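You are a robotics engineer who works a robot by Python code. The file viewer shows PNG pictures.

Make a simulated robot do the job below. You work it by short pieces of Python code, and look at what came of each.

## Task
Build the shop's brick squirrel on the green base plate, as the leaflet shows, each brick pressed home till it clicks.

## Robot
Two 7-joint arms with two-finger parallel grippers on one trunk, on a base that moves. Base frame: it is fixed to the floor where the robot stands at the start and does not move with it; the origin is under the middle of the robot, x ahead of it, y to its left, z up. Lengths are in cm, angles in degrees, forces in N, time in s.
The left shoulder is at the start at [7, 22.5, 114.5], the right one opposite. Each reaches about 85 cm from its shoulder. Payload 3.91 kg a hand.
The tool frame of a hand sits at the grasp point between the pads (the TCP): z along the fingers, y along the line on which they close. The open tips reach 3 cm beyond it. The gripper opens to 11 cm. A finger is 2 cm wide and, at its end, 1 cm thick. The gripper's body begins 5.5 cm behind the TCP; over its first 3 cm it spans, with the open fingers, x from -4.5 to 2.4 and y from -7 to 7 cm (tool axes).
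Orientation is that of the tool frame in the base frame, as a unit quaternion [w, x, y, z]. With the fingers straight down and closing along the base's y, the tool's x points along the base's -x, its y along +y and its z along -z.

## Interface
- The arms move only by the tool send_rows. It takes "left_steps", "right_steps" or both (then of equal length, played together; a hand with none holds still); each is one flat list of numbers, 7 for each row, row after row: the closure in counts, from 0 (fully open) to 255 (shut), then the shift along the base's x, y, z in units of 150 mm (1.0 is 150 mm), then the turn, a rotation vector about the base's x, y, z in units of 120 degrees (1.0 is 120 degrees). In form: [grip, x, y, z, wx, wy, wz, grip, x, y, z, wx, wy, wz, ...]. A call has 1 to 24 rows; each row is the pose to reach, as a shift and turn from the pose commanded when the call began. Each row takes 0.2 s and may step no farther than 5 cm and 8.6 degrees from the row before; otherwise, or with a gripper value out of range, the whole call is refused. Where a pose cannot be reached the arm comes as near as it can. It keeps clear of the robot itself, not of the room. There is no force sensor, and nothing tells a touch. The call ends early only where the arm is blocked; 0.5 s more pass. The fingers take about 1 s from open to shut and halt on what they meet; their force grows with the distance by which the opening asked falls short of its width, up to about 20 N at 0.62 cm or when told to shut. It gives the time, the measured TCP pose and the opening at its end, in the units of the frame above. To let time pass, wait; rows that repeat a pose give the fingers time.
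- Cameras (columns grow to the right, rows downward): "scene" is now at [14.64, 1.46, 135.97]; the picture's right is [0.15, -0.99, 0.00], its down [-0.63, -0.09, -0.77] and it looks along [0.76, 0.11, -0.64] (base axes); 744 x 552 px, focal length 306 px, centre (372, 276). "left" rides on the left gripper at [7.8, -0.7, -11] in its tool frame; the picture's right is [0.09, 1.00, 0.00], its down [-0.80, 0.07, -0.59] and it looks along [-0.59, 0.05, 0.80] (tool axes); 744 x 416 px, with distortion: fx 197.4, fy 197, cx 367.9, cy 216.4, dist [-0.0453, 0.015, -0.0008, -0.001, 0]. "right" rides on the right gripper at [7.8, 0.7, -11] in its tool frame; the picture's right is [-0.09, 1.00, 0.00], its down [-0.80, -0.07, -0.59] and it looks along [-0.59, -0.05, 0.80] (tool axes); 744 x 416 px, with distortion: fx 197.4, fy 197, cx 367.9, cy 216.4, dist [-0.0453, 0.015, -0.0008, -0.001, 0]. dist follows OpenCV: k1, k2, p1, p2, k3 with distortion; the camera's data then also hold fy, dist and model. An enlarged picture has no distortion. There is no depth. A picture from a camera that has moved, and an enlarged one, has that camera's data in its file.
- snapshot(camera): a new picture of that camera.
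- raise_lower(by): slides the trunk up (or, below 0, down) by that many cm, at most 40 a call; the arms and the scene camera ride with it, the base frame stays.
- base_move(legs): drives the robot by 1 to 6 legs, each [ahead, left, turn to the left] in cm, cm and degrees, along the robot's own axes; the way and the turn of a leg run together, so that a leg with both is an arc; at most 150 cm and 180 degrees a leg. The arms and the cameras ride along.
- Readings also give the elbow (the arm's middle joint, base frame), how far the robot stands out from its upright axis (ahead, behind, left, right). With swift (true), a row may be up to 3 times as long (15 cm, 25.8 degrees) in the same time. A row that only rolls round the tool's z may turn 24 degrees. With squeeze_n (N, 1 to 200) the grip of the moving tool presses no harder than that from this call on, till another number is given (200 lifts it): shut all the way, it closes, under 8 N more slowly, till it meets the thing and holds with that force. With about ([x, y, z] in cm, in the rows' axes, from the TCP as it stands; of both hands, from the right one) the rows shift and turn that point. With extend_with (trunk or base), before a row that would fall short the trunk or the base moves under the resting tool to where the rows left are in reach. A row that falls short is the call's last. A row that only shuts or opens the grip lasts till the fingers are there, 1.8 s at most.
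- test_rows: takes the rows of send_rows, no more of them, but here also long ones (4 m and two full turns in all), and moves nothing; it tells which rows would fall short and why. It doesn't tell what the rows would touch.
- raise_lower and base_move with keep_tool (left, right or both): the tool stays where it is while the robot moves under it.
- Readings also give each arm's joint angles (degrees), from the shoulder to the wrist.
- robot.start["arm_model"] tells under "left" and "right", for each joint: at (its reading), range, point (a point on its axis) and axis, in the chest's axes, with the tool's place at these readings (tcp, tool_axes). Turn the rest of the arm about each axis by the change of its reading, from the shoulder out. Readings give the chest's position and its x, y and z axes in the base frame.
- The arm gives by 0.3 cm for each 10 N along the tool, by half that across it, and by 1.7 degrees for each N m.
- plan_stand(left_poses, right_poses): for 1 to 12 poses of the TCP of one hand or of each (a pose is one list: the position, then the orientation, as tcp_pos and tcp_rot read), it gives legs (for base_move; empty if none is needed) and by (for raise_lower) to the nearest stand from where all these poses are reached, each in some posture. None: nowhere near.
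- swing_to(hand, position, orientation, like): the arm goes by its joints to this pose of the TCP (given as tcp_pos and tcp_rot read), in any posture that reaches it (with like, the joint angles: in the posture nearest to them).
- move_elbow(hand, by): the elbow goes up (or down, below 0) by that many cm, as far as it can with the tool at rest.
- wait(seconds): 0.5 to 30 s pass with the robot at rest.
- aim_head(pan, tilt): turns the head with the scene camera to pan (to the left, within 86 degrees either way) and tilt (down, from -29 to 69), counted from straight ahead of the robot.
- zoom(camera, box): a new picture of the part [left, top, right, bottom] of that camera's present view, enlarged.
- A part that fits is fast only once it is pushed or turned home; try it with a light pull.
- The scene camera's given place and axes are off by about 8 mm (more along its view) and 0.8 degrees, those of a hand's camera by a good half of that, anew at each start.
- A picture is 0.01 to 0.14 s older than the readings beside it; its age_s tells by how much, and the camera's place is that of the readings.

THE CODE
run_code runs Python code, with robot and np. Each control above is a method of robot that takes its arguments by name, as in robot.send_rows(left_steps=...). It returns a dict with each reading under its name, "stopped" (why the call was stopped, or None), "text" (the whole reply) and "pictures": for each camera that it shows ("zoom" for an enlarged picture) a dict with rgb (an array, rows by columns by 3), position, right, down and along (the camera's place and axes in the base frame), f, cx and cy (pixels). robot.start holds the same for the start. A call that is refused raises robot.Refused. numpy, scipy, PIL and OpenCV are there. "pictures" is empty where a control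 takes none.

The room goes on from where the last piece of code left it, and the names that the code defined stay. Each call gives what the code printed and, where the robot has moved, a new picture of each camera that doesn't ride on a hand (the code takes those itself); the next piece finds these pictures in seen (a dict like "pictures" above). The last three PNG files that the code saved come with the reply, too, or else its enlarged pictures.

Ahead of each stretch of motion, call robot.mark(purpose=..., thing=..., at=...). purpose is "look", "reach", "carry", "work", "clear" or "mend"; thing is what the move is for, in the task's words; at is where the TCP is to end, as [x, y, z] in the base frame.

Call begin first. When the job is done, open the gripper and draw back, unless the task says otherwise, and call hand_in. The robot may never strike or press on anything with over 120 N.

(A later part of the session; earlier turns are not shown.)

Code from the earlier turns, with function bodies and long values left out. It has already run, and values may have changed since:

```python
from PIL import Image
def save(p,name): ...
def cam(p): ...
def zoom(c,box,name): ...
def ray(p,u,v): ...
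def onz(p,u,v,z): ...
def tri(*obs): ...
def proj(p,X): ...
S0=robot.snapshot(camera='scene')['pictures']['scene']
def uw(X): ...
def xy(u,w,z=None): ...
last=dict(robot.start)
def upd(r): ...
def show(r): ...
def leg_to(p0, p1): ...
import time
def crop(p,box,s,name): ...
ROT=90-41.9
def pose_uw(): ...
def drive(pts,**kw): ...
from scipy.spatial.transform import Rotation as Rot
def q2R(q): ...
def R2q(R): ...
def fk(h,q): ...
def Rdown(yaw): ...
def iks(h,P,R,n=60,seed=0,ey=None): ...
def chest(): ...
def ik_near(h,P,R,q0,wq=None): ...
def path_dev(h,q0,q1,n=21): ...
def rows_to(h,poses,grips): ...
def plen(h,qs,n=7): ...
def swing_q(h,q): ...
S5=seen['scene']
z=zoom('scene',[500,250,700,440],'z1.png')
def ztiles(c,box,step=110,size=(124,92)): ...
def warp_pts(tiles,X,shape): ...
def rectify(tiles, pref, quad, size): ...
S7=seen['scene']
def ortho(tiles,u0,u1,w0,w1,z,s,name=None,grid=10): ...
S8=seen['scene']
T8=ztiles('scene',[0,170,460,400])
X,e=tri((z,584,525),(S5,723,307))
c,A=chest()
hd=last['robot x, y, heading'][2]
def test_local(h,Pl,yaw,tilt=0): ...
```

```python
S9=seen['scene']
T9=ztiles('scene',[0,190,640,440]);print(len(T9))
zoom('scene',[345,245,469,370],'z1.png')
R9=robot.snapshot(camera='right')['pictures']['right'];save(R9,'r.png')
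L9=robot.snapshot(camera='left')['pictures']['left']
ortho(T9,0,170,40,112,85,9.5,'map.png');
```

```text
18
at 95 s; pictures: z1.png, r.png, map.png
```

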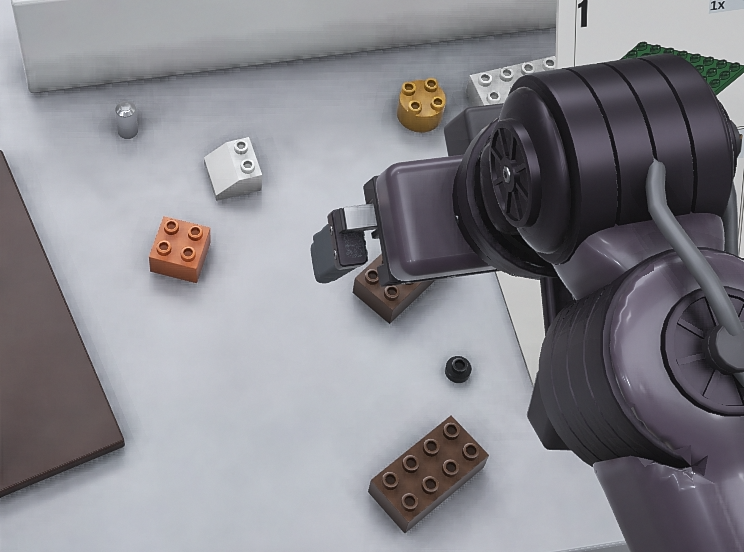

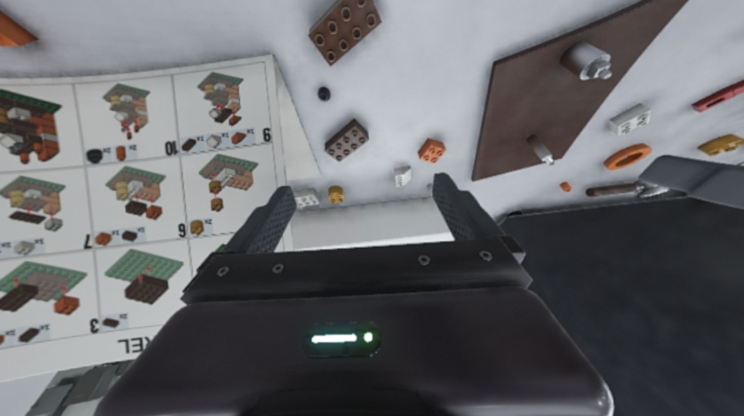

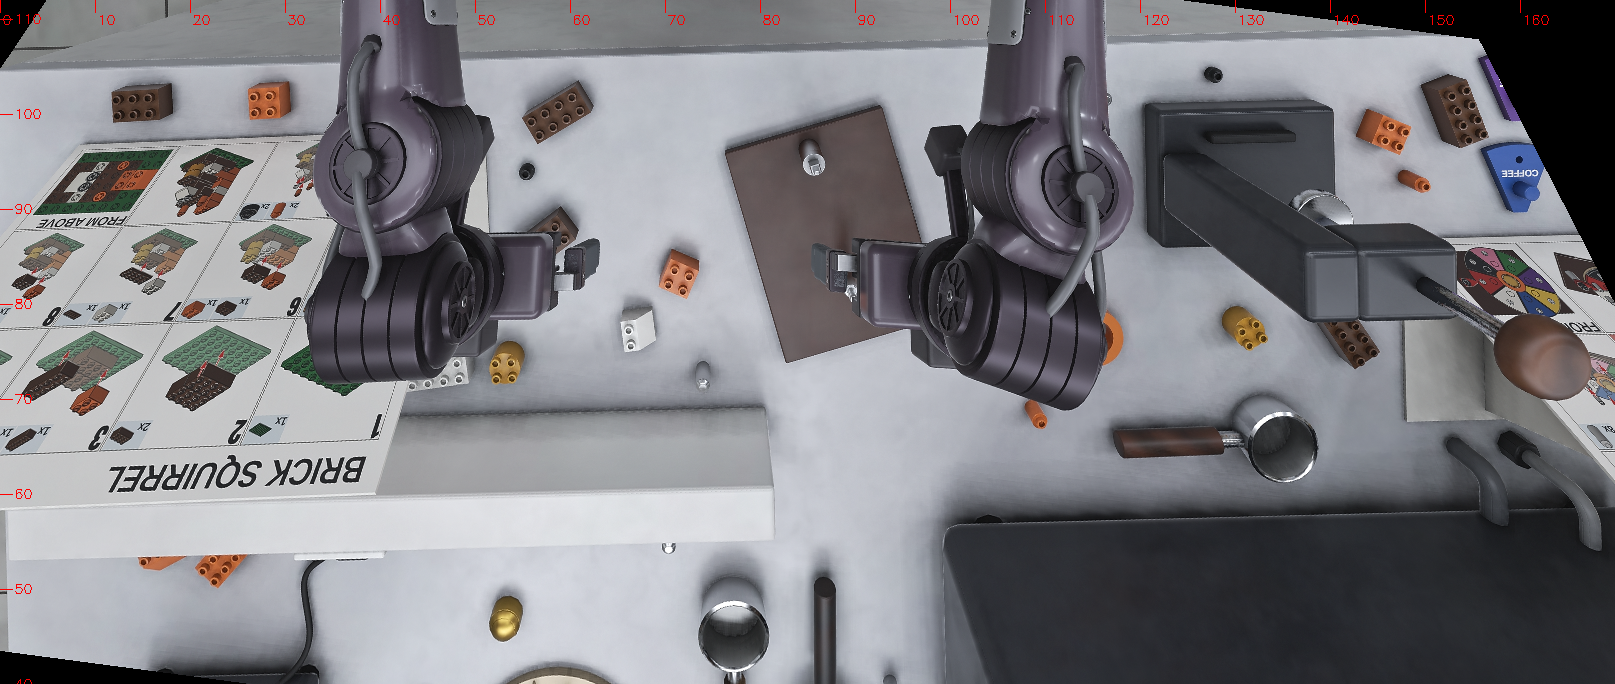

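```python
Zf=zoom('right',[250,140,490,270],'z1.png');print(cam(Zf))
ZA=zoom('right',[285,0,409,70],'z2.png');print(cam(ZA))
ZB=zoom('right',[285,105,409,175],'z3.png')
print(last['right_tcp_pos'],last['right_tcp_rot'])
```

```text
{'position': [152.37, 66.32, 111.4], 'right': [0.6291, -0.7721, 0.0898], 'down': [-0.4487, -0.2663, 0.8531], 'along': [-0.6348, -0.5769, -0.514], 'f': 600.3, 'cx': 364.4, 'cy': 243.8, 'age_s': 0.025, 'rgb': (417, 744, 3)}
{'position': [152.37, 66.32, 111.4], 'right': [0.6291, -0.7721, 0.0898], 'down': [-0.4487, -0.2663, 0.8531], 'along': [-0.6348, -0.5769, -0.514], 'f': 1107.9, 'cx': 491.3, 'cy': 1256.4, 'age_s': 0.025, 'rgb': (417, 744, 3)}
[143.8, 58.76, 104.37] [0.1, 0.911, 0.36, -0.173]
at 95 s; pictures: z1.png, z2.png, z3.png
```

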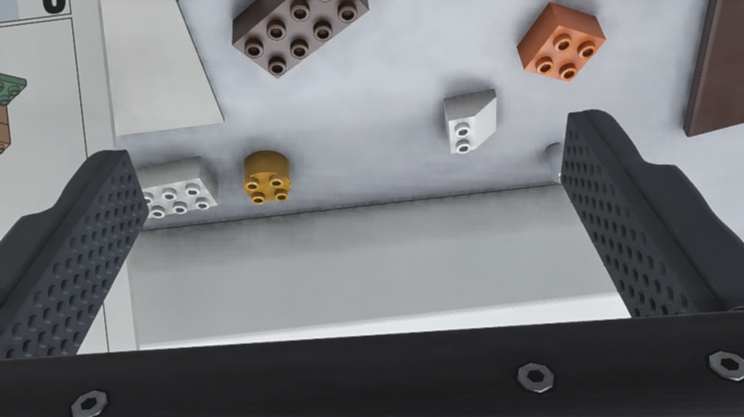

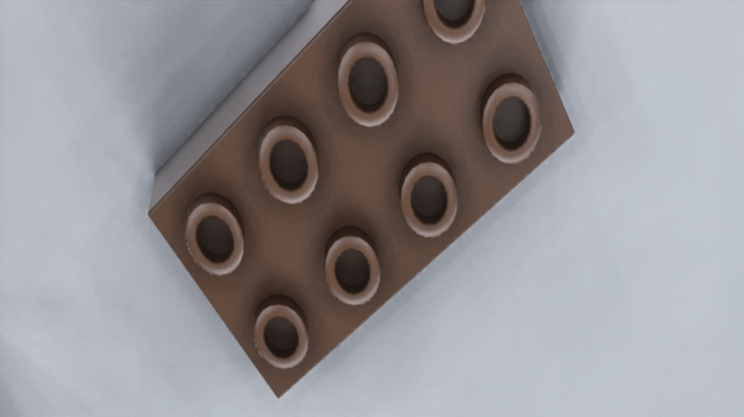

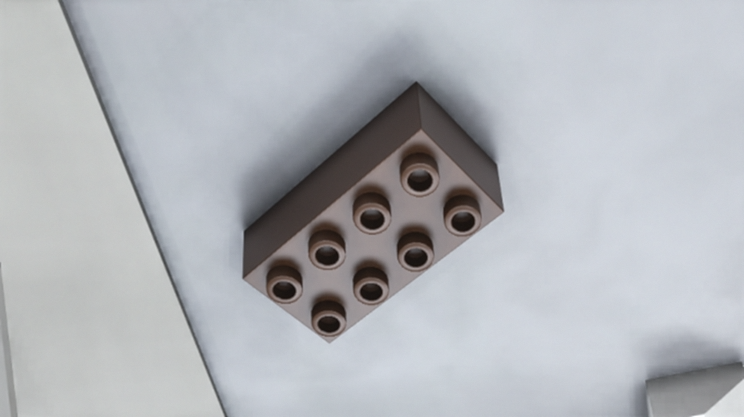

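```python
lib=r'''
import numpy as np, cv2
from scipy.spatial.transform import Rotation as Rot
from scipy.optimize import least_squares
from scipy.ndimage import map_coordinates, gaussian_filter
G=dict(p=1.6,h=1.92,ph=0.64,sh=0.36,ro=0.47,ri=0.31,gap=0.01)
KINDS=dict(b24=(4,2,1,'box'),b23=(3,2,1,'box'),b22=(2,2,1,'box'),p25=(5,2,0,'box'),base=(8,6,0,'box'),
           r22=(2,2,1,'cyl'),r11=(1,1,1,'cyl'),rp11=(1,1,0,'cyl'),slope=(2,2,1,'slope'))
def dims(kind):
    nx,ny,tall,shape=KINDS[kind]
    h=G['h'] if tall else G.get('bh',G['ph']) if kind=='base' else G['ph']
    return nx*G['p']/2-G['gap'],ny*G['p']/2-G['gap'],h,shape
def studs(kind):
    nx,ny,tall,shape=KINDS[kind]
    s=[((i-(nx-1)/2)*G['p'],(j-(ny-1)/2)*G['p']) for i in range(nx) for j in range(ny)]
    if shape=='slope': s=[q for q in s if q[0]<0]   # slope falls toward +x
    return np.array(s)
def mkT(p,yaw=0,R=None):
    T=np.eye(4);T[:3,:3]=Rot.from_euler('z',yaw,degrees=True).as_matrix() if R is None else R;T[:3,3]=p;return T
def app(T,P): return P@T[:3,:3].T+T[:3,3]
def yawof(T): return np.degrees(np.arctan2(T[1,0],T[0,0]))
def edges(kind,ds=0.12,nr=28):
    a,b,h,shape=dims(kind);P=[];Tn=[];L=[]
    def seg(p,q,lab):
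        p=np.array(p,float);q=np.array(q,float);l=np.linalg.norm(q-p);n=max(2,int(l/ds))
        for s in np.linspace(0.1/l,1-0.1/l,n): P.append(p+(q-p)*s);Tn.append((q-p)/l);L.append(lab)
    def circ(c,r,z,n,lab):
        for t in np.arange(n)*2*np.pi/n:
            P.append([c[0]+r*np.cos(t),c[1]+r*np.sin(t),z]);Tn.append([-np.sin(t),np.cos(t),0]);L.append(lab)
    if shape=='box':
        cs=[(a,b),(-a,b),(-a,-b),(a,-b)]
        for i in range(4):
            seg((*cs[i],h),(*cs[i-1],h),0);seg((*cs[i],0),(*cs[i-1],0),1)
            if h>1: seg((*cs[i],0),(*cs[i],h),2)
    elif shape=='cyl':
        n=int(2*np.pi*a/ds*1.3);circ((0,0),a,h,n,0)
        if kind=='r22': circ((0,0),a,0,n,1)
    else:
        lip=G.get('lip',0.36)
        for s in(1,-1):
            seg((-a,s*b,h),(0,s*b,h),0);seg((0,s*b,h),(a,s*b,lip),0);seg((-a,s*b,0),(a,s*b,0),1);seg((-a,s*b,0),(-a,s*b,h),2)
        seg((-a,-b,h),(-a,b,h),0);seg((0,-b,h),(0,b,h),0);seg((a,-b,lip),(a,b,lip),0);seg((a,-b,0),(a,b,0),1);seg((-a,-b,0),(-a,b,0),1)
    for c in studs(kind):
        circ(c,G['ro'],h+G['sh'],nr,3);circ(c,G['ri'],h+G['sh'],nr,4)
    return np.array(P),np.array(Tn),np.array(L)
def inside(kind,P,m=0.03):
    if isinstance(kind,tuple):
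        lo,hi=kind;return np.all((P>np.array(lo))&(P<np.array(hi)),-1)
    a,b,h,shape=dims(kind);x,y,z=P[...,0],P[...,1],P[...,2]
    bb=(abs(x)<a+0.1)&(abs(y)<b+0.1)&(z>0)&(z<h+G['sh']-m)
    out=np.zeros(x.shape,bool)
    if not bb.any(): return out
    x,y,z=x[bb],y[bb],z[bb]
    r=(abs(x)<a-m)&(abs(y)<b-m)&(z<h-m)
    if shape=='cyl': r&=x*x+y*y<(a-m)**2
    if shape=='slope': r&=z<h-m-np.maximum(x,0)*(h-G.get('lip',0.36))/a
    for c in studs(kind): r|=((x-c[0])**2+(y-c[1])**2<(G['ro']-m)**2)&(z>h-0.05)
    out[bb]=r
    return out
def visible(X,campos,solids):
    d=campos-X;d/=np.linalg.norm(d,axis=1,keepdims=True)
    ss=np.r_[np.arange(0.06,1.5,0.06),np.arange(1.5,13,0.15)]
    Q=X[:,None]+d[:,None]*ss[None,:,None];v=np.ones(len(X),bool)
    for kind,T in solids:
        Ti=np.linalg.inv(T);v&=~inside(kind,app(Ti,Q)).any(1)
    return v
def pj(p,X):
    X=X-np.array(p['position']);z=X@np.array(p['along'])
    return np.stack([p['cx']+p['f']*(X@np.array(p['right']))/z,p['cy']+(p.get('fy') or p['f'])*(X@np.array(p['down']))/z],-1)
def prep(p,sig=1.0):
    k='_g%.1f'%sig
    if k not in p:
        im=np.log(p['rgb'].astype(float)+25)
        p[k]=np.stack([gaussian_filter(im[...,c],sig) for c in range(3)],-1)
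    return p[k]
def search(p,uv,nrm,win,sig=1.0):
    im=prep(p,sig);s=np.arange(-win-1,win+1.01,0.5)
    Q=uv[:,None]+nrm[:,None]*s[None,:,None];tg=np.stack([-nrm[:,1],nrm[:,0]],1)
    pr=0
    for o in(-1.2,0,1.2):
        q=Q+o*tg[:,None]
        pr=pr+np.stack([map_coordinates(im[...,c],[q[...,1],q[...,0]],order=1,mode='nearest') for c in range(3)],-1)/3
    g=np.linalg.norm(pr[:,2:]-pr[:,:-2],axis=-1);s=s[1:-1]
    pk=np.zeros_like(g);mid=(g[:,1:-1]>=g[:,:-2])&(g[:,1:-1]>=g[:,2:]);pk[:,1:-1]=g[:,1:-1]*mid
    sc=np.sqrt(pk)*np.exp(-0.5*(s/(0.8*win))**2)
    i=np.clip(sc.argmax(1),1,len(s)-2);n=np.arange(len(uv))
    a,b,c=g[n,i-1],g[n,i],g[n,i+1];den=a-2*b+c
    off=s[i]+0.5*np.clip(0.5*(a-c)/np.where(abs(den)>1e-9,den,-1e-9),-1,1)
    return off,pk[n,i]
def dT(x,c):
    T=np.eye(4);T[:3,:3]=Rot.from_rotvec(np.radians(x[3:6])).as_matrix();T[:3,3]=x[:3]+c-T[:3,:3]@c;return T
LW=np.array([1,0.5,0.7,1,1.])
def gather(pics,parts,T,occ,wincm,lw=LW,only=None):
    obs=[]
    sol=[(k,T@Tl) for k,Tl in parts]
    E=[edges(k) for k,Tl in parts]
    idx=[i for i in range(len(parts)) if only is None or i in only]
    P=np.concatenate([app(parts[i][1],E[i][0]) for i in idx]);Tn=np.concatenate([E[i][1]@parts[i][1][:3,:3].T for i in idx]);L=np.concatenate([E[i][2] for i in idx])
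    X=app(T,P)
    for p in pics:
        uv=pj(p,X);hh,ww=p['rgb'].shape[:2]
        ok=(uv[:,0]>6)&(uv[:,0]<ww-7)&(uv[:,1]>6)&(uv[:,1]<hh-7)&(lw[L]>0)
        if ok.sum()<5: continue
        ok[ok]=visible(X[ok],np.array(p['position']),sol+list(occ)+p.get('occ',[]))
        if ok.sum()<5: continue
        t=pj(p,X[ok]+0.01*Tn[ok]@T[:3,:3].T)-uv[ok];t/=np.linalg.norm(t,axis=1,keepdims=True)+1e-12
        nrm=np.stack([t[:,1],-t[:,0]],1)
        scale=p['f']/np.median((X[ok]-np.array(p['position']))@np.array(p['along']))
        win=max(1.5,wincm*scale)
        off,st=search(p,uv[ok],nrm,win,1.0 if win<8 else 2.0)
        w=np.clip(st/0.06,0,1)*lw[L[ok]]*(st>0.012)
        obs.append(dict(p=p,P=P[ok],q=uv[ok]+nrm*off[:,None],n=nrm,w=w,scale=scale,L=L[ok],off=off))
    return obs
def fit(pics,parts,T,occ=(),sig=(5,5,5,0.01,0.01,20),wins=(0.25,0.15,0.1,0.06,0.04,0.04),lw=LW,only=None,T0=None,verbose=True):
    if isinstance(parts,str): parts=[(parts,np.eye(4))]
    T0=T.copy() if T0 is None else T0;c=T0[:3,3].copy();sig=np.array(sig,float)
    D=T@np.linalg.inv(T0);x=np.r_[app(D,c)-c,np.degrees(Rot.from_matrix(D[:3,:3]).as_rotvec())]
    for wn in wins:
        obs=gather(pics,parts,dT(x,c)@T0,occ,wn,lw,only)
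        if not obs: print('nothing seen');return T0,None
        def res(x):
            Tx=dT(x,c)@T0
            return np.concatenate([((pj(o['p'],app(Tx,o['P']))-o['q'])*o['n']).sum(1) for o in obs])
        w0=np.concatenate([o['w'] for o in obs]);sc=np.concatenate([np.full(len(o['w']),max(0.7,0.35*wn*o['scale'])) for o in obs])
        for it in range(4):
            r=res(x);w=w0/(1+(r/sc)**2)/sc**2/6
            J=np.stack([(res(x+1e-3*e)-r)/1e-3 for e in np.eye(6)],1)
            Hs=J.T@(J*w[:,None])+np.diag(1/sig**2)
            x=x-np.linalg.solve(Hs,J.T@(w*r)+x/sig**2)
    r=res(x);info=dict(n=int((w0>0).sum()),med=float(np.median(abs(r[w0>0]))),inl=float((w0*(abs(r)<1.2)).sum()/w0.sum()),sd=np.sqrt(np.diag(np.linalg.inv(Hs))),x=x,H=Hs,obs=obs)
    if verbose: print('fit n=%d med=%.2fpx inl=%.2f'%(info['n'],info['med'],info['inl']),'sd',np.round(info['sd'],3),'moved',np.round(x,2))
    return dT(x,c)@T0,info
def coarse(pics,parts,T,occ=(),rng=1.0,step=0.1,yaws=(0,),only=None,axes=None):
    # exhaustive in-plane search on the gradient across the model's edges
    if isinstance(parts,str): parts=[(parts,np.eye(4))]
    obs=gather(pics,parts,T,occ,0.02,only=only);best=(-1,None);c=T[:3,3]
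    g=np.arange(-rng,rng+1e-6,step);D=np.stack(np.meshgrid(g,g,[0.]),-1).reshape(-1,3)
    if axes is not None: D=D@axes.T
    for o in obs:
        im=prep(o['p'],max(1.0,round(0.035*o['scale'],1)));o['gx']=np.gradient(im,axis=1);o['gy']=np.gradient(im,axis=0)
        o['sub']=np.random.RandomState(0).permutation(len(o['P']))[:400]
    for yw in yaws:
        Tx=dT(np.array([0,0,0,0,0,yw]),c)@T;S=np.zeros(len(D))
        for o in obs:
            X=app(Tx,o['P'][o['sub']]);uv=np.round(pj(o['p'],X[None]+D[:,None])).astype(int);hh,ww=o['gx'].shape[:2]
            u=np.clip(uv[...,0],0,ww-1);v=np.clip(uv[...,1],0,hh-1);n=o['n'][o['sub']]
            S+=np.sqrt(np.linalg.norm(o['gx'][v,u]*n[None,:,:1]+o['gy'][v,u]*n[None,:,1:],axis=-1)).sum(1)
        i=S.argmax()
        if S[i]>best[0]: best=(S[i],mkT(D[i])@Tx)
    return best[1]
def overlay(p,items,name=None,occ=(),s=2,crop=None):
    im=cv2.resize(p['rgb'],None,fx=s,fy=s,interpolation=cv2.INTER_CUBIC);cols=[(255,0,0),(0,255,255),(255,255,0),(255,0,255)]
    sol=[]
    for parts,T in items:
        if isinstance(parts,str): parts=[(parts,np.eye(4))]
        sol.append([(k,T@Tl) for k,Tl in parts])
    alls=[a for b in sol for a in b]+list(occ)+p.get('occ',[])
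    for j,sl in enumerate(sol):
        for k,T in sl:
            X=app(T,edges(k)[0]);uv=pj(p,X);ok=(uv[:,0]>0)&(uv[:,0]<p['rgb'].shape[1])&(uv[:,1]>0)&(uv[:,1]<p['rgb'].shape[0])
            if not ok.any(): continue
            uv=uv[ok][visible(X[ok],np.array(p['position']),alls)]
            for u,v in uv: cv2.circle(im,(int(round(((u+.5)*s-.5)*8)),int(round(((v+.5)*s-.5)*8))),8,cols[j%4],-1,cv2.LINE_AA,3)
    if name:
        from PIL import Image
        Image.fromarray(im).save(name)
    return im
'''
open('lib.py','w').write(lib);exec(lib)
# PnP on brick B's corners
def pnp(p,obj,img):
    K=np.array([[p['f'],0,p['cx']],[0,p['f'],p['cy']],[0,0,1.]])
    ok,rv,tv=cv2.solvePnP(np.array(obj,float),np.array(img,float),K,None,flags=cv2.SOLVEPNP_SQPNP)
    Tc=mkT(tv[:,0],R=cv2.Rodrigues(rv)[0]);Wc=mkT(p['position'],R=np.array([p['right'],p['down'],p['along']]).T)
    return Wc@Tc
a,b,h,_=dims('b24')
TB=pnp(ZB,[(-a,b,h),(a,b,h),(a,-b,h),(-a,-b,h),(-a,b,0),(a,b,0),(a,-b,0)],[(243,278),(422,128),(504,211),(330,343),(244,231),(416,82),(497,165)])
print(TB,uw(TB[:3,3]))
t0=time.time()
TB,i=fit([ZB],'b24',TB,sig=(5,5,5,5,5,20));print(TB,uw(TB[:3,3]),time.time()-t0)
overlay(ZB,[('b24',TB)],'o1.png');
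```

```text
[[  0.98   0.21   0.02 136.15]
 [ -0.21   0.98  -0.01  54.43]
 [ -0.02   0.     1.    84.6 ]
 [  0.     0.     0.     1.  ]] [56.74 86.41 84.6 ]
fit n=719 med=0.50px inl=0.85 sd [0.03 0.02 0.04 0.21 0.2  0.14] moved [ 0.14  0.13  0.26  0.07 -0.6   0.27]
[[  0.98   0.2    0.01 136.29]
 [ -0.2    0.98  -0.01  54.55]
 [ -0.01   0.01   1.    84.86]
 [  0.     0.     0.     1.  ]] [56.74 86.6  84.86] 0.49073052406311035
at 95 s; pictures: o1.png
```

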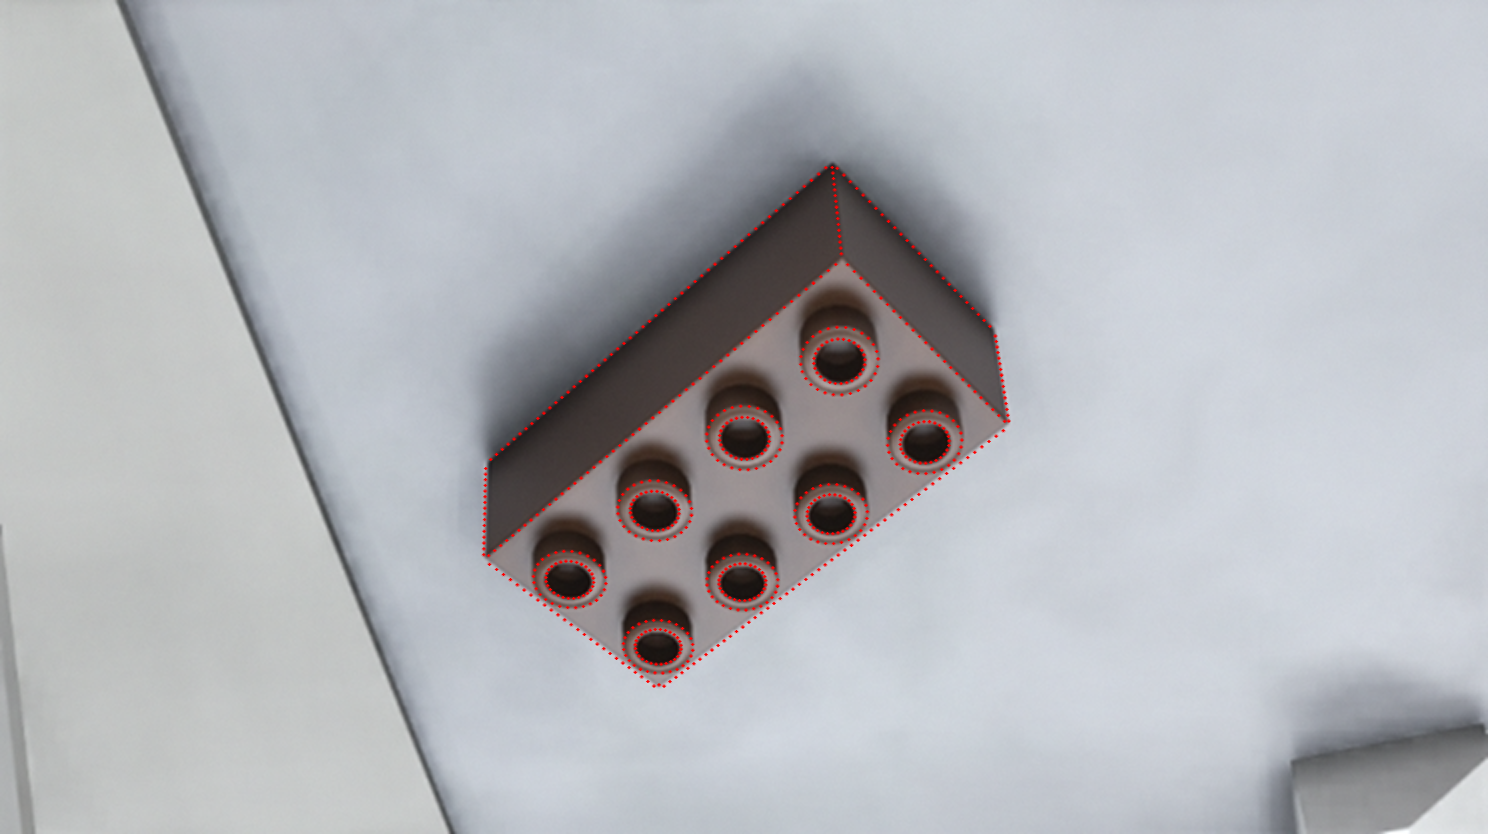

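```python
def zoom_at(c,X,size=124,name=None,ref=None):
    ref=ref or robot.snapshot(camera=c)['pictures'][c]
    u,v=proj(ref,X)[0];hh,ww=ref['rgb'].shape[:2];sx=size;sy=size*hh/ww
    l=int(np.clip(u-sx/2,0,ww-sx));t=int(np.clip(v-sy/2,0,hh-sy))
    z=robot.zoom(camera=c,box=[l,t,l+int(sx),t+int(round(sy))])['pictures']['zoom']
    if name: save(z,name)
    return z
def uwT(u,w,yaw,z=85.): return mkT(xy(u,w,z),yaw-ROT)
def Tuw(T): 
    return np.r_[uw(T[:3,3]),(yawof(T)+ROT+180)%360-180]
TA=coarse([ZA],'b24',uwT(58.8,100.5,28),rng=1.5,yaws=range(-8,9,2));TA,i=fit([ZA],'b24',TA,sig=(5,5,5,1,1,20));print(Tuw(TA))
ZO=zoom_at('right',xy(71.3,83.5,86),ref=R9)
TO=coarse([ZO],'b22',uwT(71.3,84,-12),rng=1.5,yaws=range(-10,11,2));TO,i=fit([ZO],'b22',TO,sig=(5,5,5,1,1,20));print(Tuw(TO))
overlay(ZA,[('b24',TA)],'o1.png');overlay(ZO,[('b22',TO)],'o2.png')
def score():
    s=0
    for Z_,k,T in((ZA,'b24',TA),(ZB,'b24',TB),(ZO,'b22',TO)):
        T2,i=fit([Z_],k,T,sig=(5,5,5,1,1,20),wins=(0.08,0.06),verbose=False)
        o=i['obs'][0];r=((pj(Z_,app(T2,o['P']))-o['q'])*o['n']).sum(1)
        s+=np.sum(o['w']*np.minimum(r*r,2.5))/o['w'].sum()
    return s
for rep in range(2):
  for key,vals in(('sh',np.arange(.3,.51,.02)),('ro',np.arange(.40,.51,.01)),('ri',np.arange(.25,.34,.01)),('gap',np.arange(0,.06,.01)),('h',np.arange(1.84,2.0,.02))):
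    sc=[]
    for v in vals: G[key]=v;sc.append(score())
    G[key]=float(vals[np.argmin(sc)]);print(key,G[key],np.round(sc,2))
```

```text
fit n=615 med=0.71px inl=0.75 sd [0.01 0.01 0.02 0.2  0.22 0.07] moved [-0.07 -0.03 -0.12  0.35  0.11  0.17]
[ 58.44 100.05  84.88  30.17]
fit n=410 med=0.49px inl=0.85 sd [0.03 0.07 0.06 0.31 0.28 0.26] moved [-0.09 -0.27 -0.29  0.49  0.15 -2.46]
[ 70.85  82.94  84.71 -24.46]
sh 0.4400000000000001 [3.   2.76 2.53 2.18 1.83 1.6  1.48 1.46 1.59 1.89 2.11]
ro 0.4600000000000001 [2.12 2.23 2.41 2.43 2.23 1.72 1.39 1.46 1.81 2.06 2.23]
ri 0.30000000000000004 [2.21 2.08 1.83 1.47 1.06 0.98 1.39 2.13 2.6  2.68]
gap 0.03 [1.35 0.98 0.78 0.76 0.95 1.23]
h 1.9200000000000002 [0.89 0.83 0.79 0.77 0.76 0.76 0.78 0.85]
sh 0.4200000000000001 [2.47 2.05 1.73 1.34 1.   0.8  0.71 0.76 0.92 1.22 1.86]
ro 0.4600000000000001 [1.57 1.9  2.01 1.98 1.63 1.03 0.71 0.83 1.26 1.55 1.72]
ri 0.30000000000000004 [2.05 1.78 1.51 1.16 0.76 0.71 1.17 2.06 2.65 2.75]
gap 0.03 [1.37 0.99 0.76 0.71 0.86 1.11]
h 1.9200000000000002 [0.85 0.79 0.76 0.73 0.71 0.72 0.74 0.79]
at 95 s; pictures: o1.png, o2.png
```

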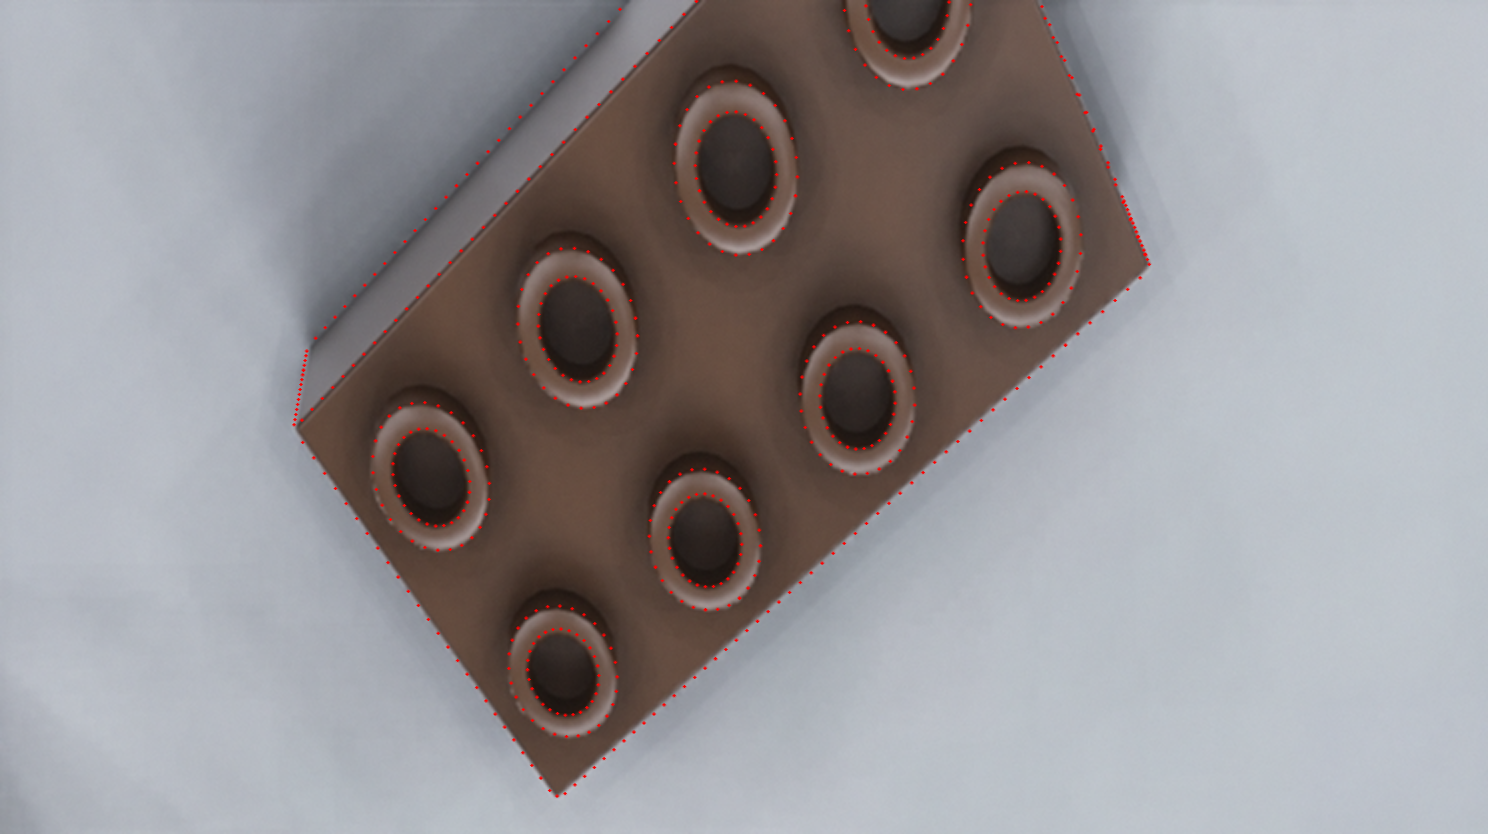

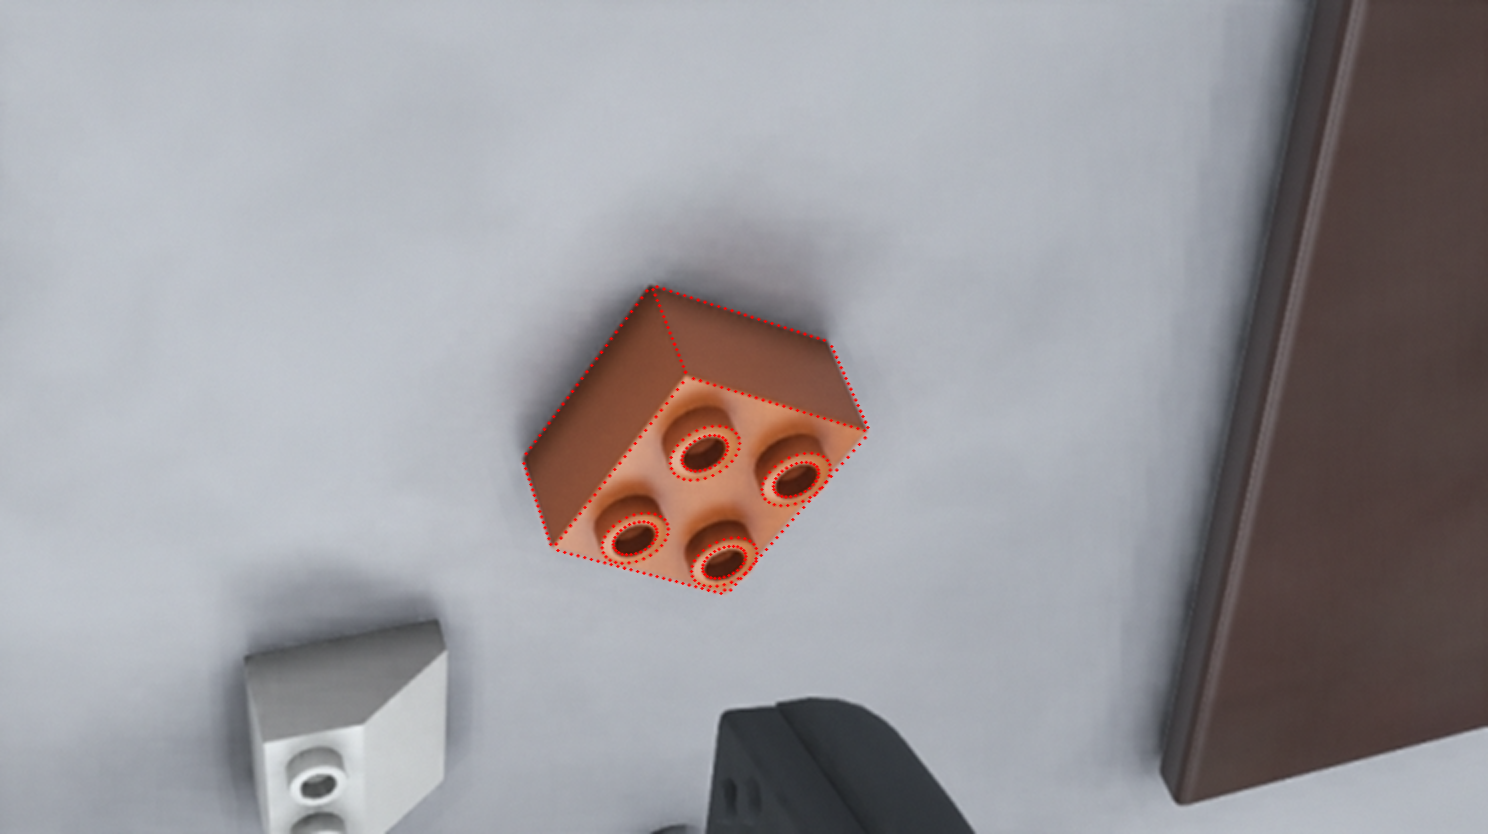

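```python
G.update(sh=0.425,ro=0.46,ri=0.30,gap=0.028,h=1.92)
FZ={}
FZ['right']=[zoom('right',[230,160,354,230],None),zoom('right',[380,155,504,225],None)]
FZ['left']=[zoom('left',[230,155,354,225],None),zoom('left',[380,160,504,230],None)]
im=np.vstack([np.hstack([cv2.convertScaleAbs(p['rgb'],alpha=1.8) for p in FZ[h]]) for h in('right','left')])
Image.fromarray(im).save('f.png')
def toolT(h): return mkT(last[h+'_tcp_pos'],R=q2R(last[h+'_tcp_rot']))
def camT(p): return mkT(p['position'],R=Rot.from_matrix(np.array([p['right'],p['down'],p['along']]).T).as_matrix())
for h in FZ:
    print(np.round(np.linalg.inv(toolT(h))@camT(FZ[h][0]),3).tolist(),last[h+'_opening'])
```

```text
Traceback (most recent call last):
  File "code37", line 4, in <module>
    FZ['right']=[zoom('right',[230,160,354,230],None),zoom('right',[380,155,504,225],None)]
                 ~~~~^^^^^^^^^^^^^^^^^^^^^^^^^^^^^^^^
  File "code2", line 4, in zoom
    save(z,name); return z
    ~~~~^^^^^^^^
  File "code1", line 6, in save
    Image.fromarray(p['rgb']).save(name)
    ~~~~~~~~~~~~~~~~~~~~~~~~~~~~~~^^^^^^
ValueError: unknown file extension:
at 95 s; pictures: 163_zoom.png
```

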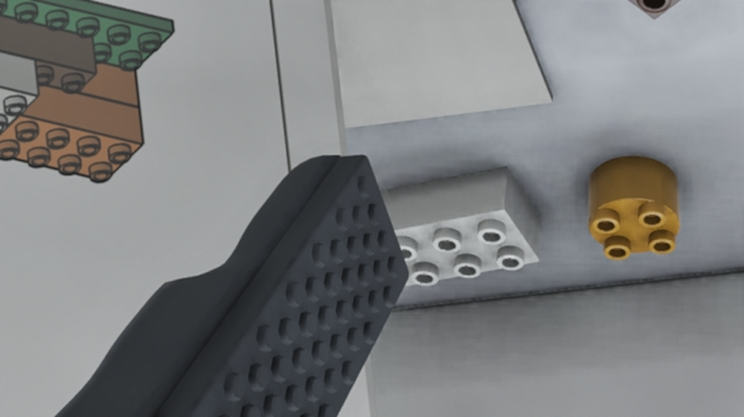

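```python
def zoom(c,box,name=None):
    z=robot.zoom(camera=c,box=box)['pictures']['zoom']
    if name: save(z,name)
    return z
FZ={}
FZ['right']=[zoom('right',[230,160,354,230],None),zoom('right',[380,155,504,225],None)]
FZ['left']=[zoom('left',[230,155,354,225],None),zoom('left',[380,160,504,230],None)]
im=np.vstack([np.hstack([cv2.convertScaleAbs(p['rgb'],alpha=1.8) for p in FZ[h]]) for h in('right','left')])
Image.fromarray(im).save('f.png')
def toolT(h): return mkT(last[h+'_tcp_pos'],R=q2R(last[h+'_tcp_rot']))
def camT(p): return mkT(p['position'],R=Rot.from_matrix(np.array([p['right'],p['down'],p['along']]).T).as_matrix())
for h in FZ:
    print(np.round(np.linalg.inv(toolT(h))@camT(FZ[h][0]),3).tolist(),last[h+'_opening'])
```

```text
[[-0.087, -0.802, -0.592, 7.81], [0.996, -0.069, -0.052, 0.878], [0.001, -0.594, 0.804, -10.874], [0.0, 0.0, 0.0, 1.0]] 11.01
[[0.086, -0.801, -0.592, 7.734], [0.996, 0.07, 0.05, -0.613], [0.001, -0.595, 0.804, -11.109], [0.0, 0.0, 0.0, 1.0]] 10.97
at 95 s; pictures: f.png
```

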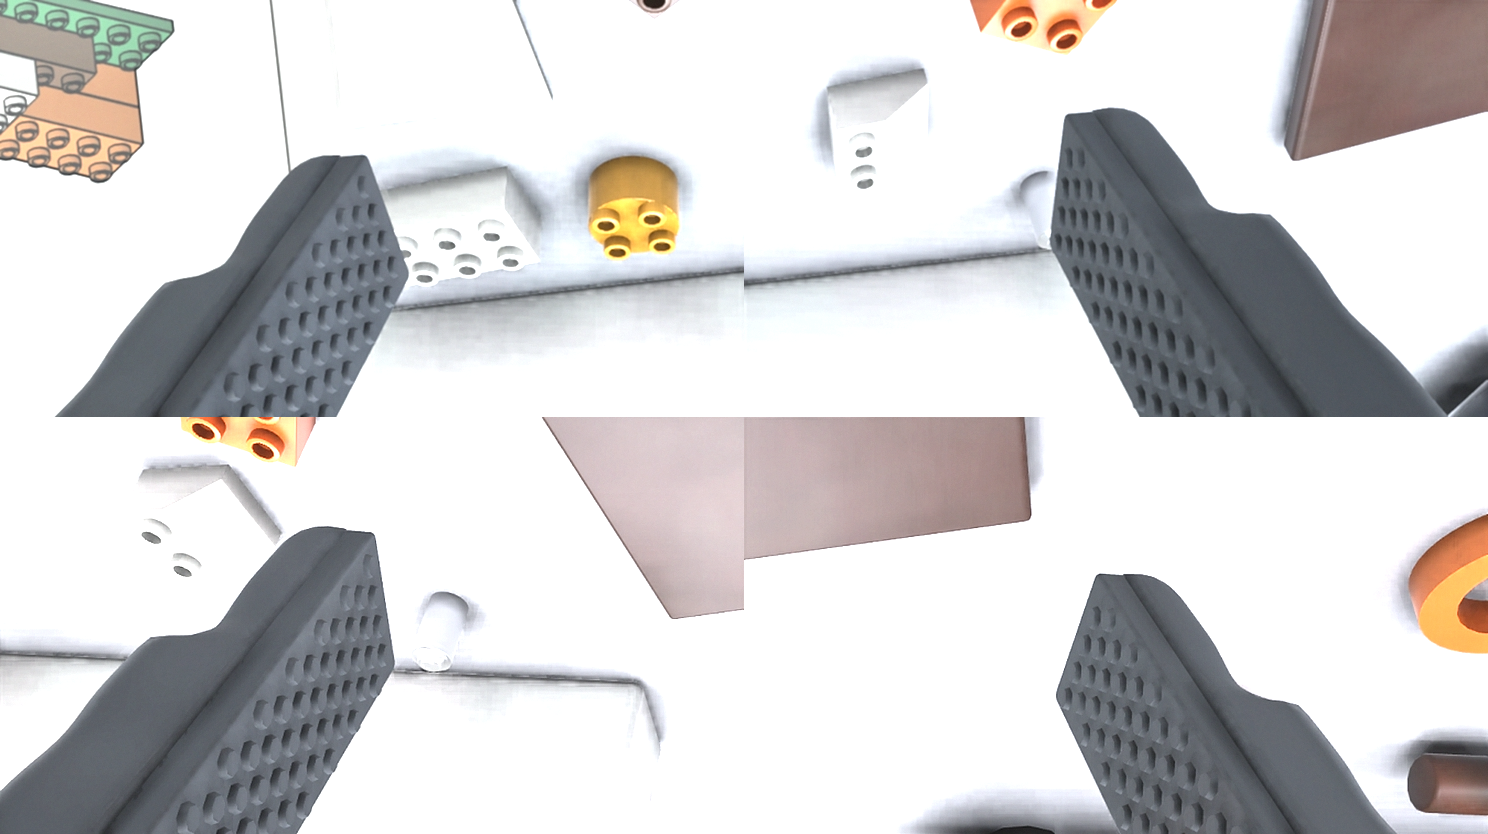

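```python
def nomC(h):
    sg=1 if h=='right' else -1
    R=np.array([[-0.0872*sg,0.9962,0],[-0.8016,-0.0701*sg,-0.5937],[-0.5914,-0.0517*sg,0.8047]]).T
    return mkT([7.8,0.7*sg,-11],R=Rot.from_matrix(R).as_matrix())
def setcam(p,T):
    q={k:v for k,v in p.items() if not k.startswith('occ')}
    q.update(position=T[:3,3].copy(),right=T[:3,0].copy(),down=T[:3,1].copy(),along=T[:3,2].copy());return q
TIP={'right':[(0,366,156,1,-1),(0,408,275,-1,-1),(1,323,114,1,1),(1,307,243,-1,1)],
     'left':[(0,374,116,1,-1),(0,394,248,-1,-1),(1,354,158,1,1),(1,313,279,-1,1)]}
CAL={}
for h in TIP:
    def f(x):
        Tc=dT(x[:6],nomC(h)[:3,3])@nomC(h);r=[]
        for i,u,v,sx,sy in TIP[h]:
            r+=list((pj(setcam(FZ[h][i],Tc),np.array([sx*x[6],sy*5.5,3.]))-[u,v])/1.5)
        return np.r_[r,x[:3]/0.45,x[3:6]/0.45,(x[6]-1)/0.1]
    s=least_squares(f,np.r_[np.zeros(6),1]);print(h,s.x,s.fun[:8]);CAL[h]=dT(s.x[:6],nomC(h)[:3,3])@nomC(h)
def fixcam(p,h):
    return setcam(p,camT(p)@np.linalg.inv(nomC(h))@CAL[h])
ZOl=zoom_at('left',xy(71,83,86),ref=L9)
ZAl=zoom_at('left',xy(58.5,100,86),ref=L9)
ZBl=zoom_at('left',xy(56.7,86.6,86),ref=L9)
for h,ps in(('right',(ZA,ZB,ZO)),('left',(ZAl,ZBl,ZOl))):
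    for p,k,T in zip(ps,('b24','b24','b22'),(TA,TB,TO)):
        q=fixcam(p,h);T2=coarse([q],k,T,rng=1.0);T2,i=fit([q],k,T2,sig=(5,5,5,.5,.5,20),verbose=False);print(h,k,Tuw(T2),round(i['inl'],2),i['x'][3:5])
```

```text
right [-0.35  0.34  0.41 -0.26  0.    0.13  0.94] [-0.37 -0.24  0.48  0.04 -0.19  0.29  0.16 -0.09]
left [-0.44  0.17  0.76 -0.01  0.01 -0.08  0.94] [ 0.05  0.2   0.07 -0.14  0.16 -0.21 -0.29  0.15]
right b24 [58.95 99.62 84.73 30.11] 0.99 [-0.28 -0.15]
right b24 [57.24 86.18 84.65 36.22] 0.97 [-0.39 -0.11]
right b22 [ 71.28  82.56  84.62 -24.48] 0.97 [-0.53  0.03]
left b24 [58.9  99.63 84.97 30.07] 0.97 [-0.25 -0.22]
left b24 [57.24 86.29 84.98 36.38] 0.99 [-0.4  -0.31]
left b22 [ 71.11  82.65  84.89 -24.31] 0.98 [-0.55 -0.01]
at 95 s; pictures: 168_zoom.png, 169_zoom.png, 170_zoom.png
```

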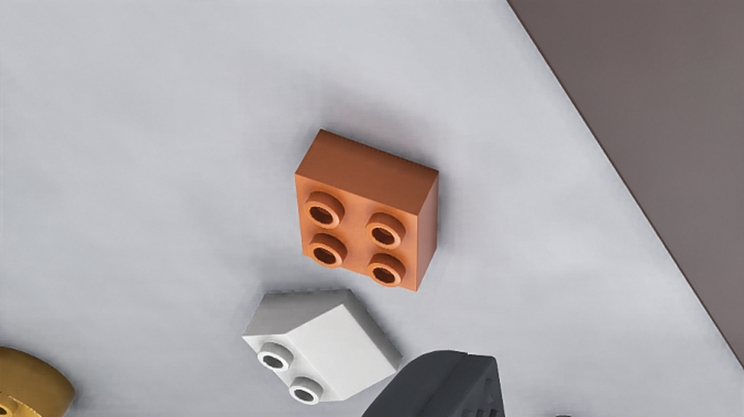

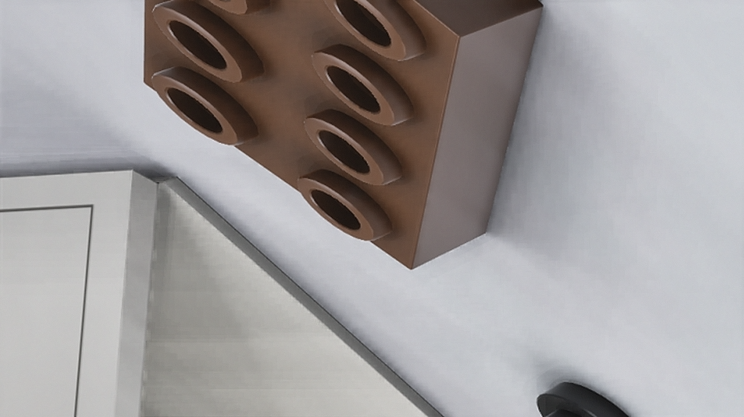

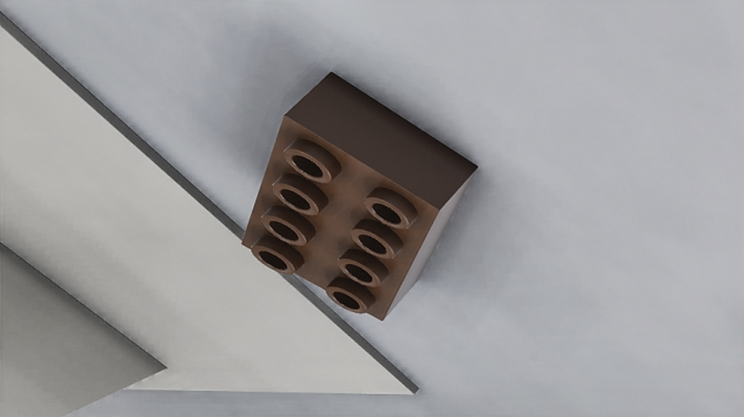

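```python
def hand_boxes(g,h='right'):
    sg=1 if h=='right' else -1
    B=[((-1,g/2,0),(1,g/2+1.05,3)),((-1,-g/2-1.05,0),(1,-g/2,3)),
       ((-1.1,g/2,-5.5),(1.1,g/2+1.7,0)),((-1.1,-g/2-1.7,-5.5),(1.1,-g/2,0)),
       ((-2.4,-6.2,-7.5),(2.4,6.2,-5.5)),((-2.6,-5.6,-11),(2.6,5.6,-7.5)),((-4.6,-2.5,-10.5),(-2.4,2.5,-6.5)),
       ((-4.2,-4.2,-15),(4.2,4.2,-11)),((-4.5,-5,-23.5),(4.5,5,-15)),((6.8,-2+.7*sg,-13.5),(11,2+.7*sg,-9.5))]
    return B
def draw_boxes(p,T,B,im,s):
    for lo,hi in B:
        c=np.array([[x,y,z] for x in(lo[0],hi[0]) for y in(lo[1],hi[1]) for z in(lo[2],hi[2])]);uv=proj(p,app(T,c))*s
        for i in range(8):
            for j in(1,2,4):
                if not i&j: cv2.line(im,tuple(int(v) for v in uv[i]),tuple(int(v) for v in uv[i|j]),(0,255,0),1)
    return im
Zh=zoom('scene',[375,235,545,361]);Zh2=zoom('scene',[170,255,340,381])
i1=draw_boxes(Zh,toolT('right'),hand_boxes(11),cv2.convertScaleAbs(Zh['rgb'],alpha=1.3),1)
i2=draw_boxes(Zh2,toolT('left'),hand_boxes(11,'left'),cv2.convertScaleAbs(Zh2['rgb'],alpha=1.3),1)
Image.fromarray(np.hstack([i2,i1])).save('o1.png')
im=cv2.resize(cv2.convertScaleAbs(S0['rgb'],alpha=1.4),None,fx=2.5,fy=2.5,interpolation=cv2.INTER_CUBIC)
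for h in('left','right'):
    draw_boxes(S0,mkT(robot.start[h+'_tcp_pos'],R=q2R(robot.start[h+'_tcp_rot'])),hand_boxes(11,h),im,2.5)
Image.fromarray(im[250:950,150:1600]).save('o2.png')
Rc=fixcam(R9,'right')
print(uw(onz(Rc,273,55,85.1)),uw(onz(Rc,319,174,85)),uw(onz(fixcam(ZAl,'left'),137,170,85.5)))
print([uw(onz(Rc,u,v,84.9)) for u,v in[(300,209),(430,198),(324,93)]])
```

```text
[51.06 97.73 85.1 ] [51.24 79.29 85.  ] [51.1  97.86 85.5 ]
[array([44.03, 68.65, 84.9 ]), array([74.57, 67.54, 84.9 ]), array([55.45, 93.25, 84.9 ])]
at 95 s; pictures: o1.png, o2.png
```

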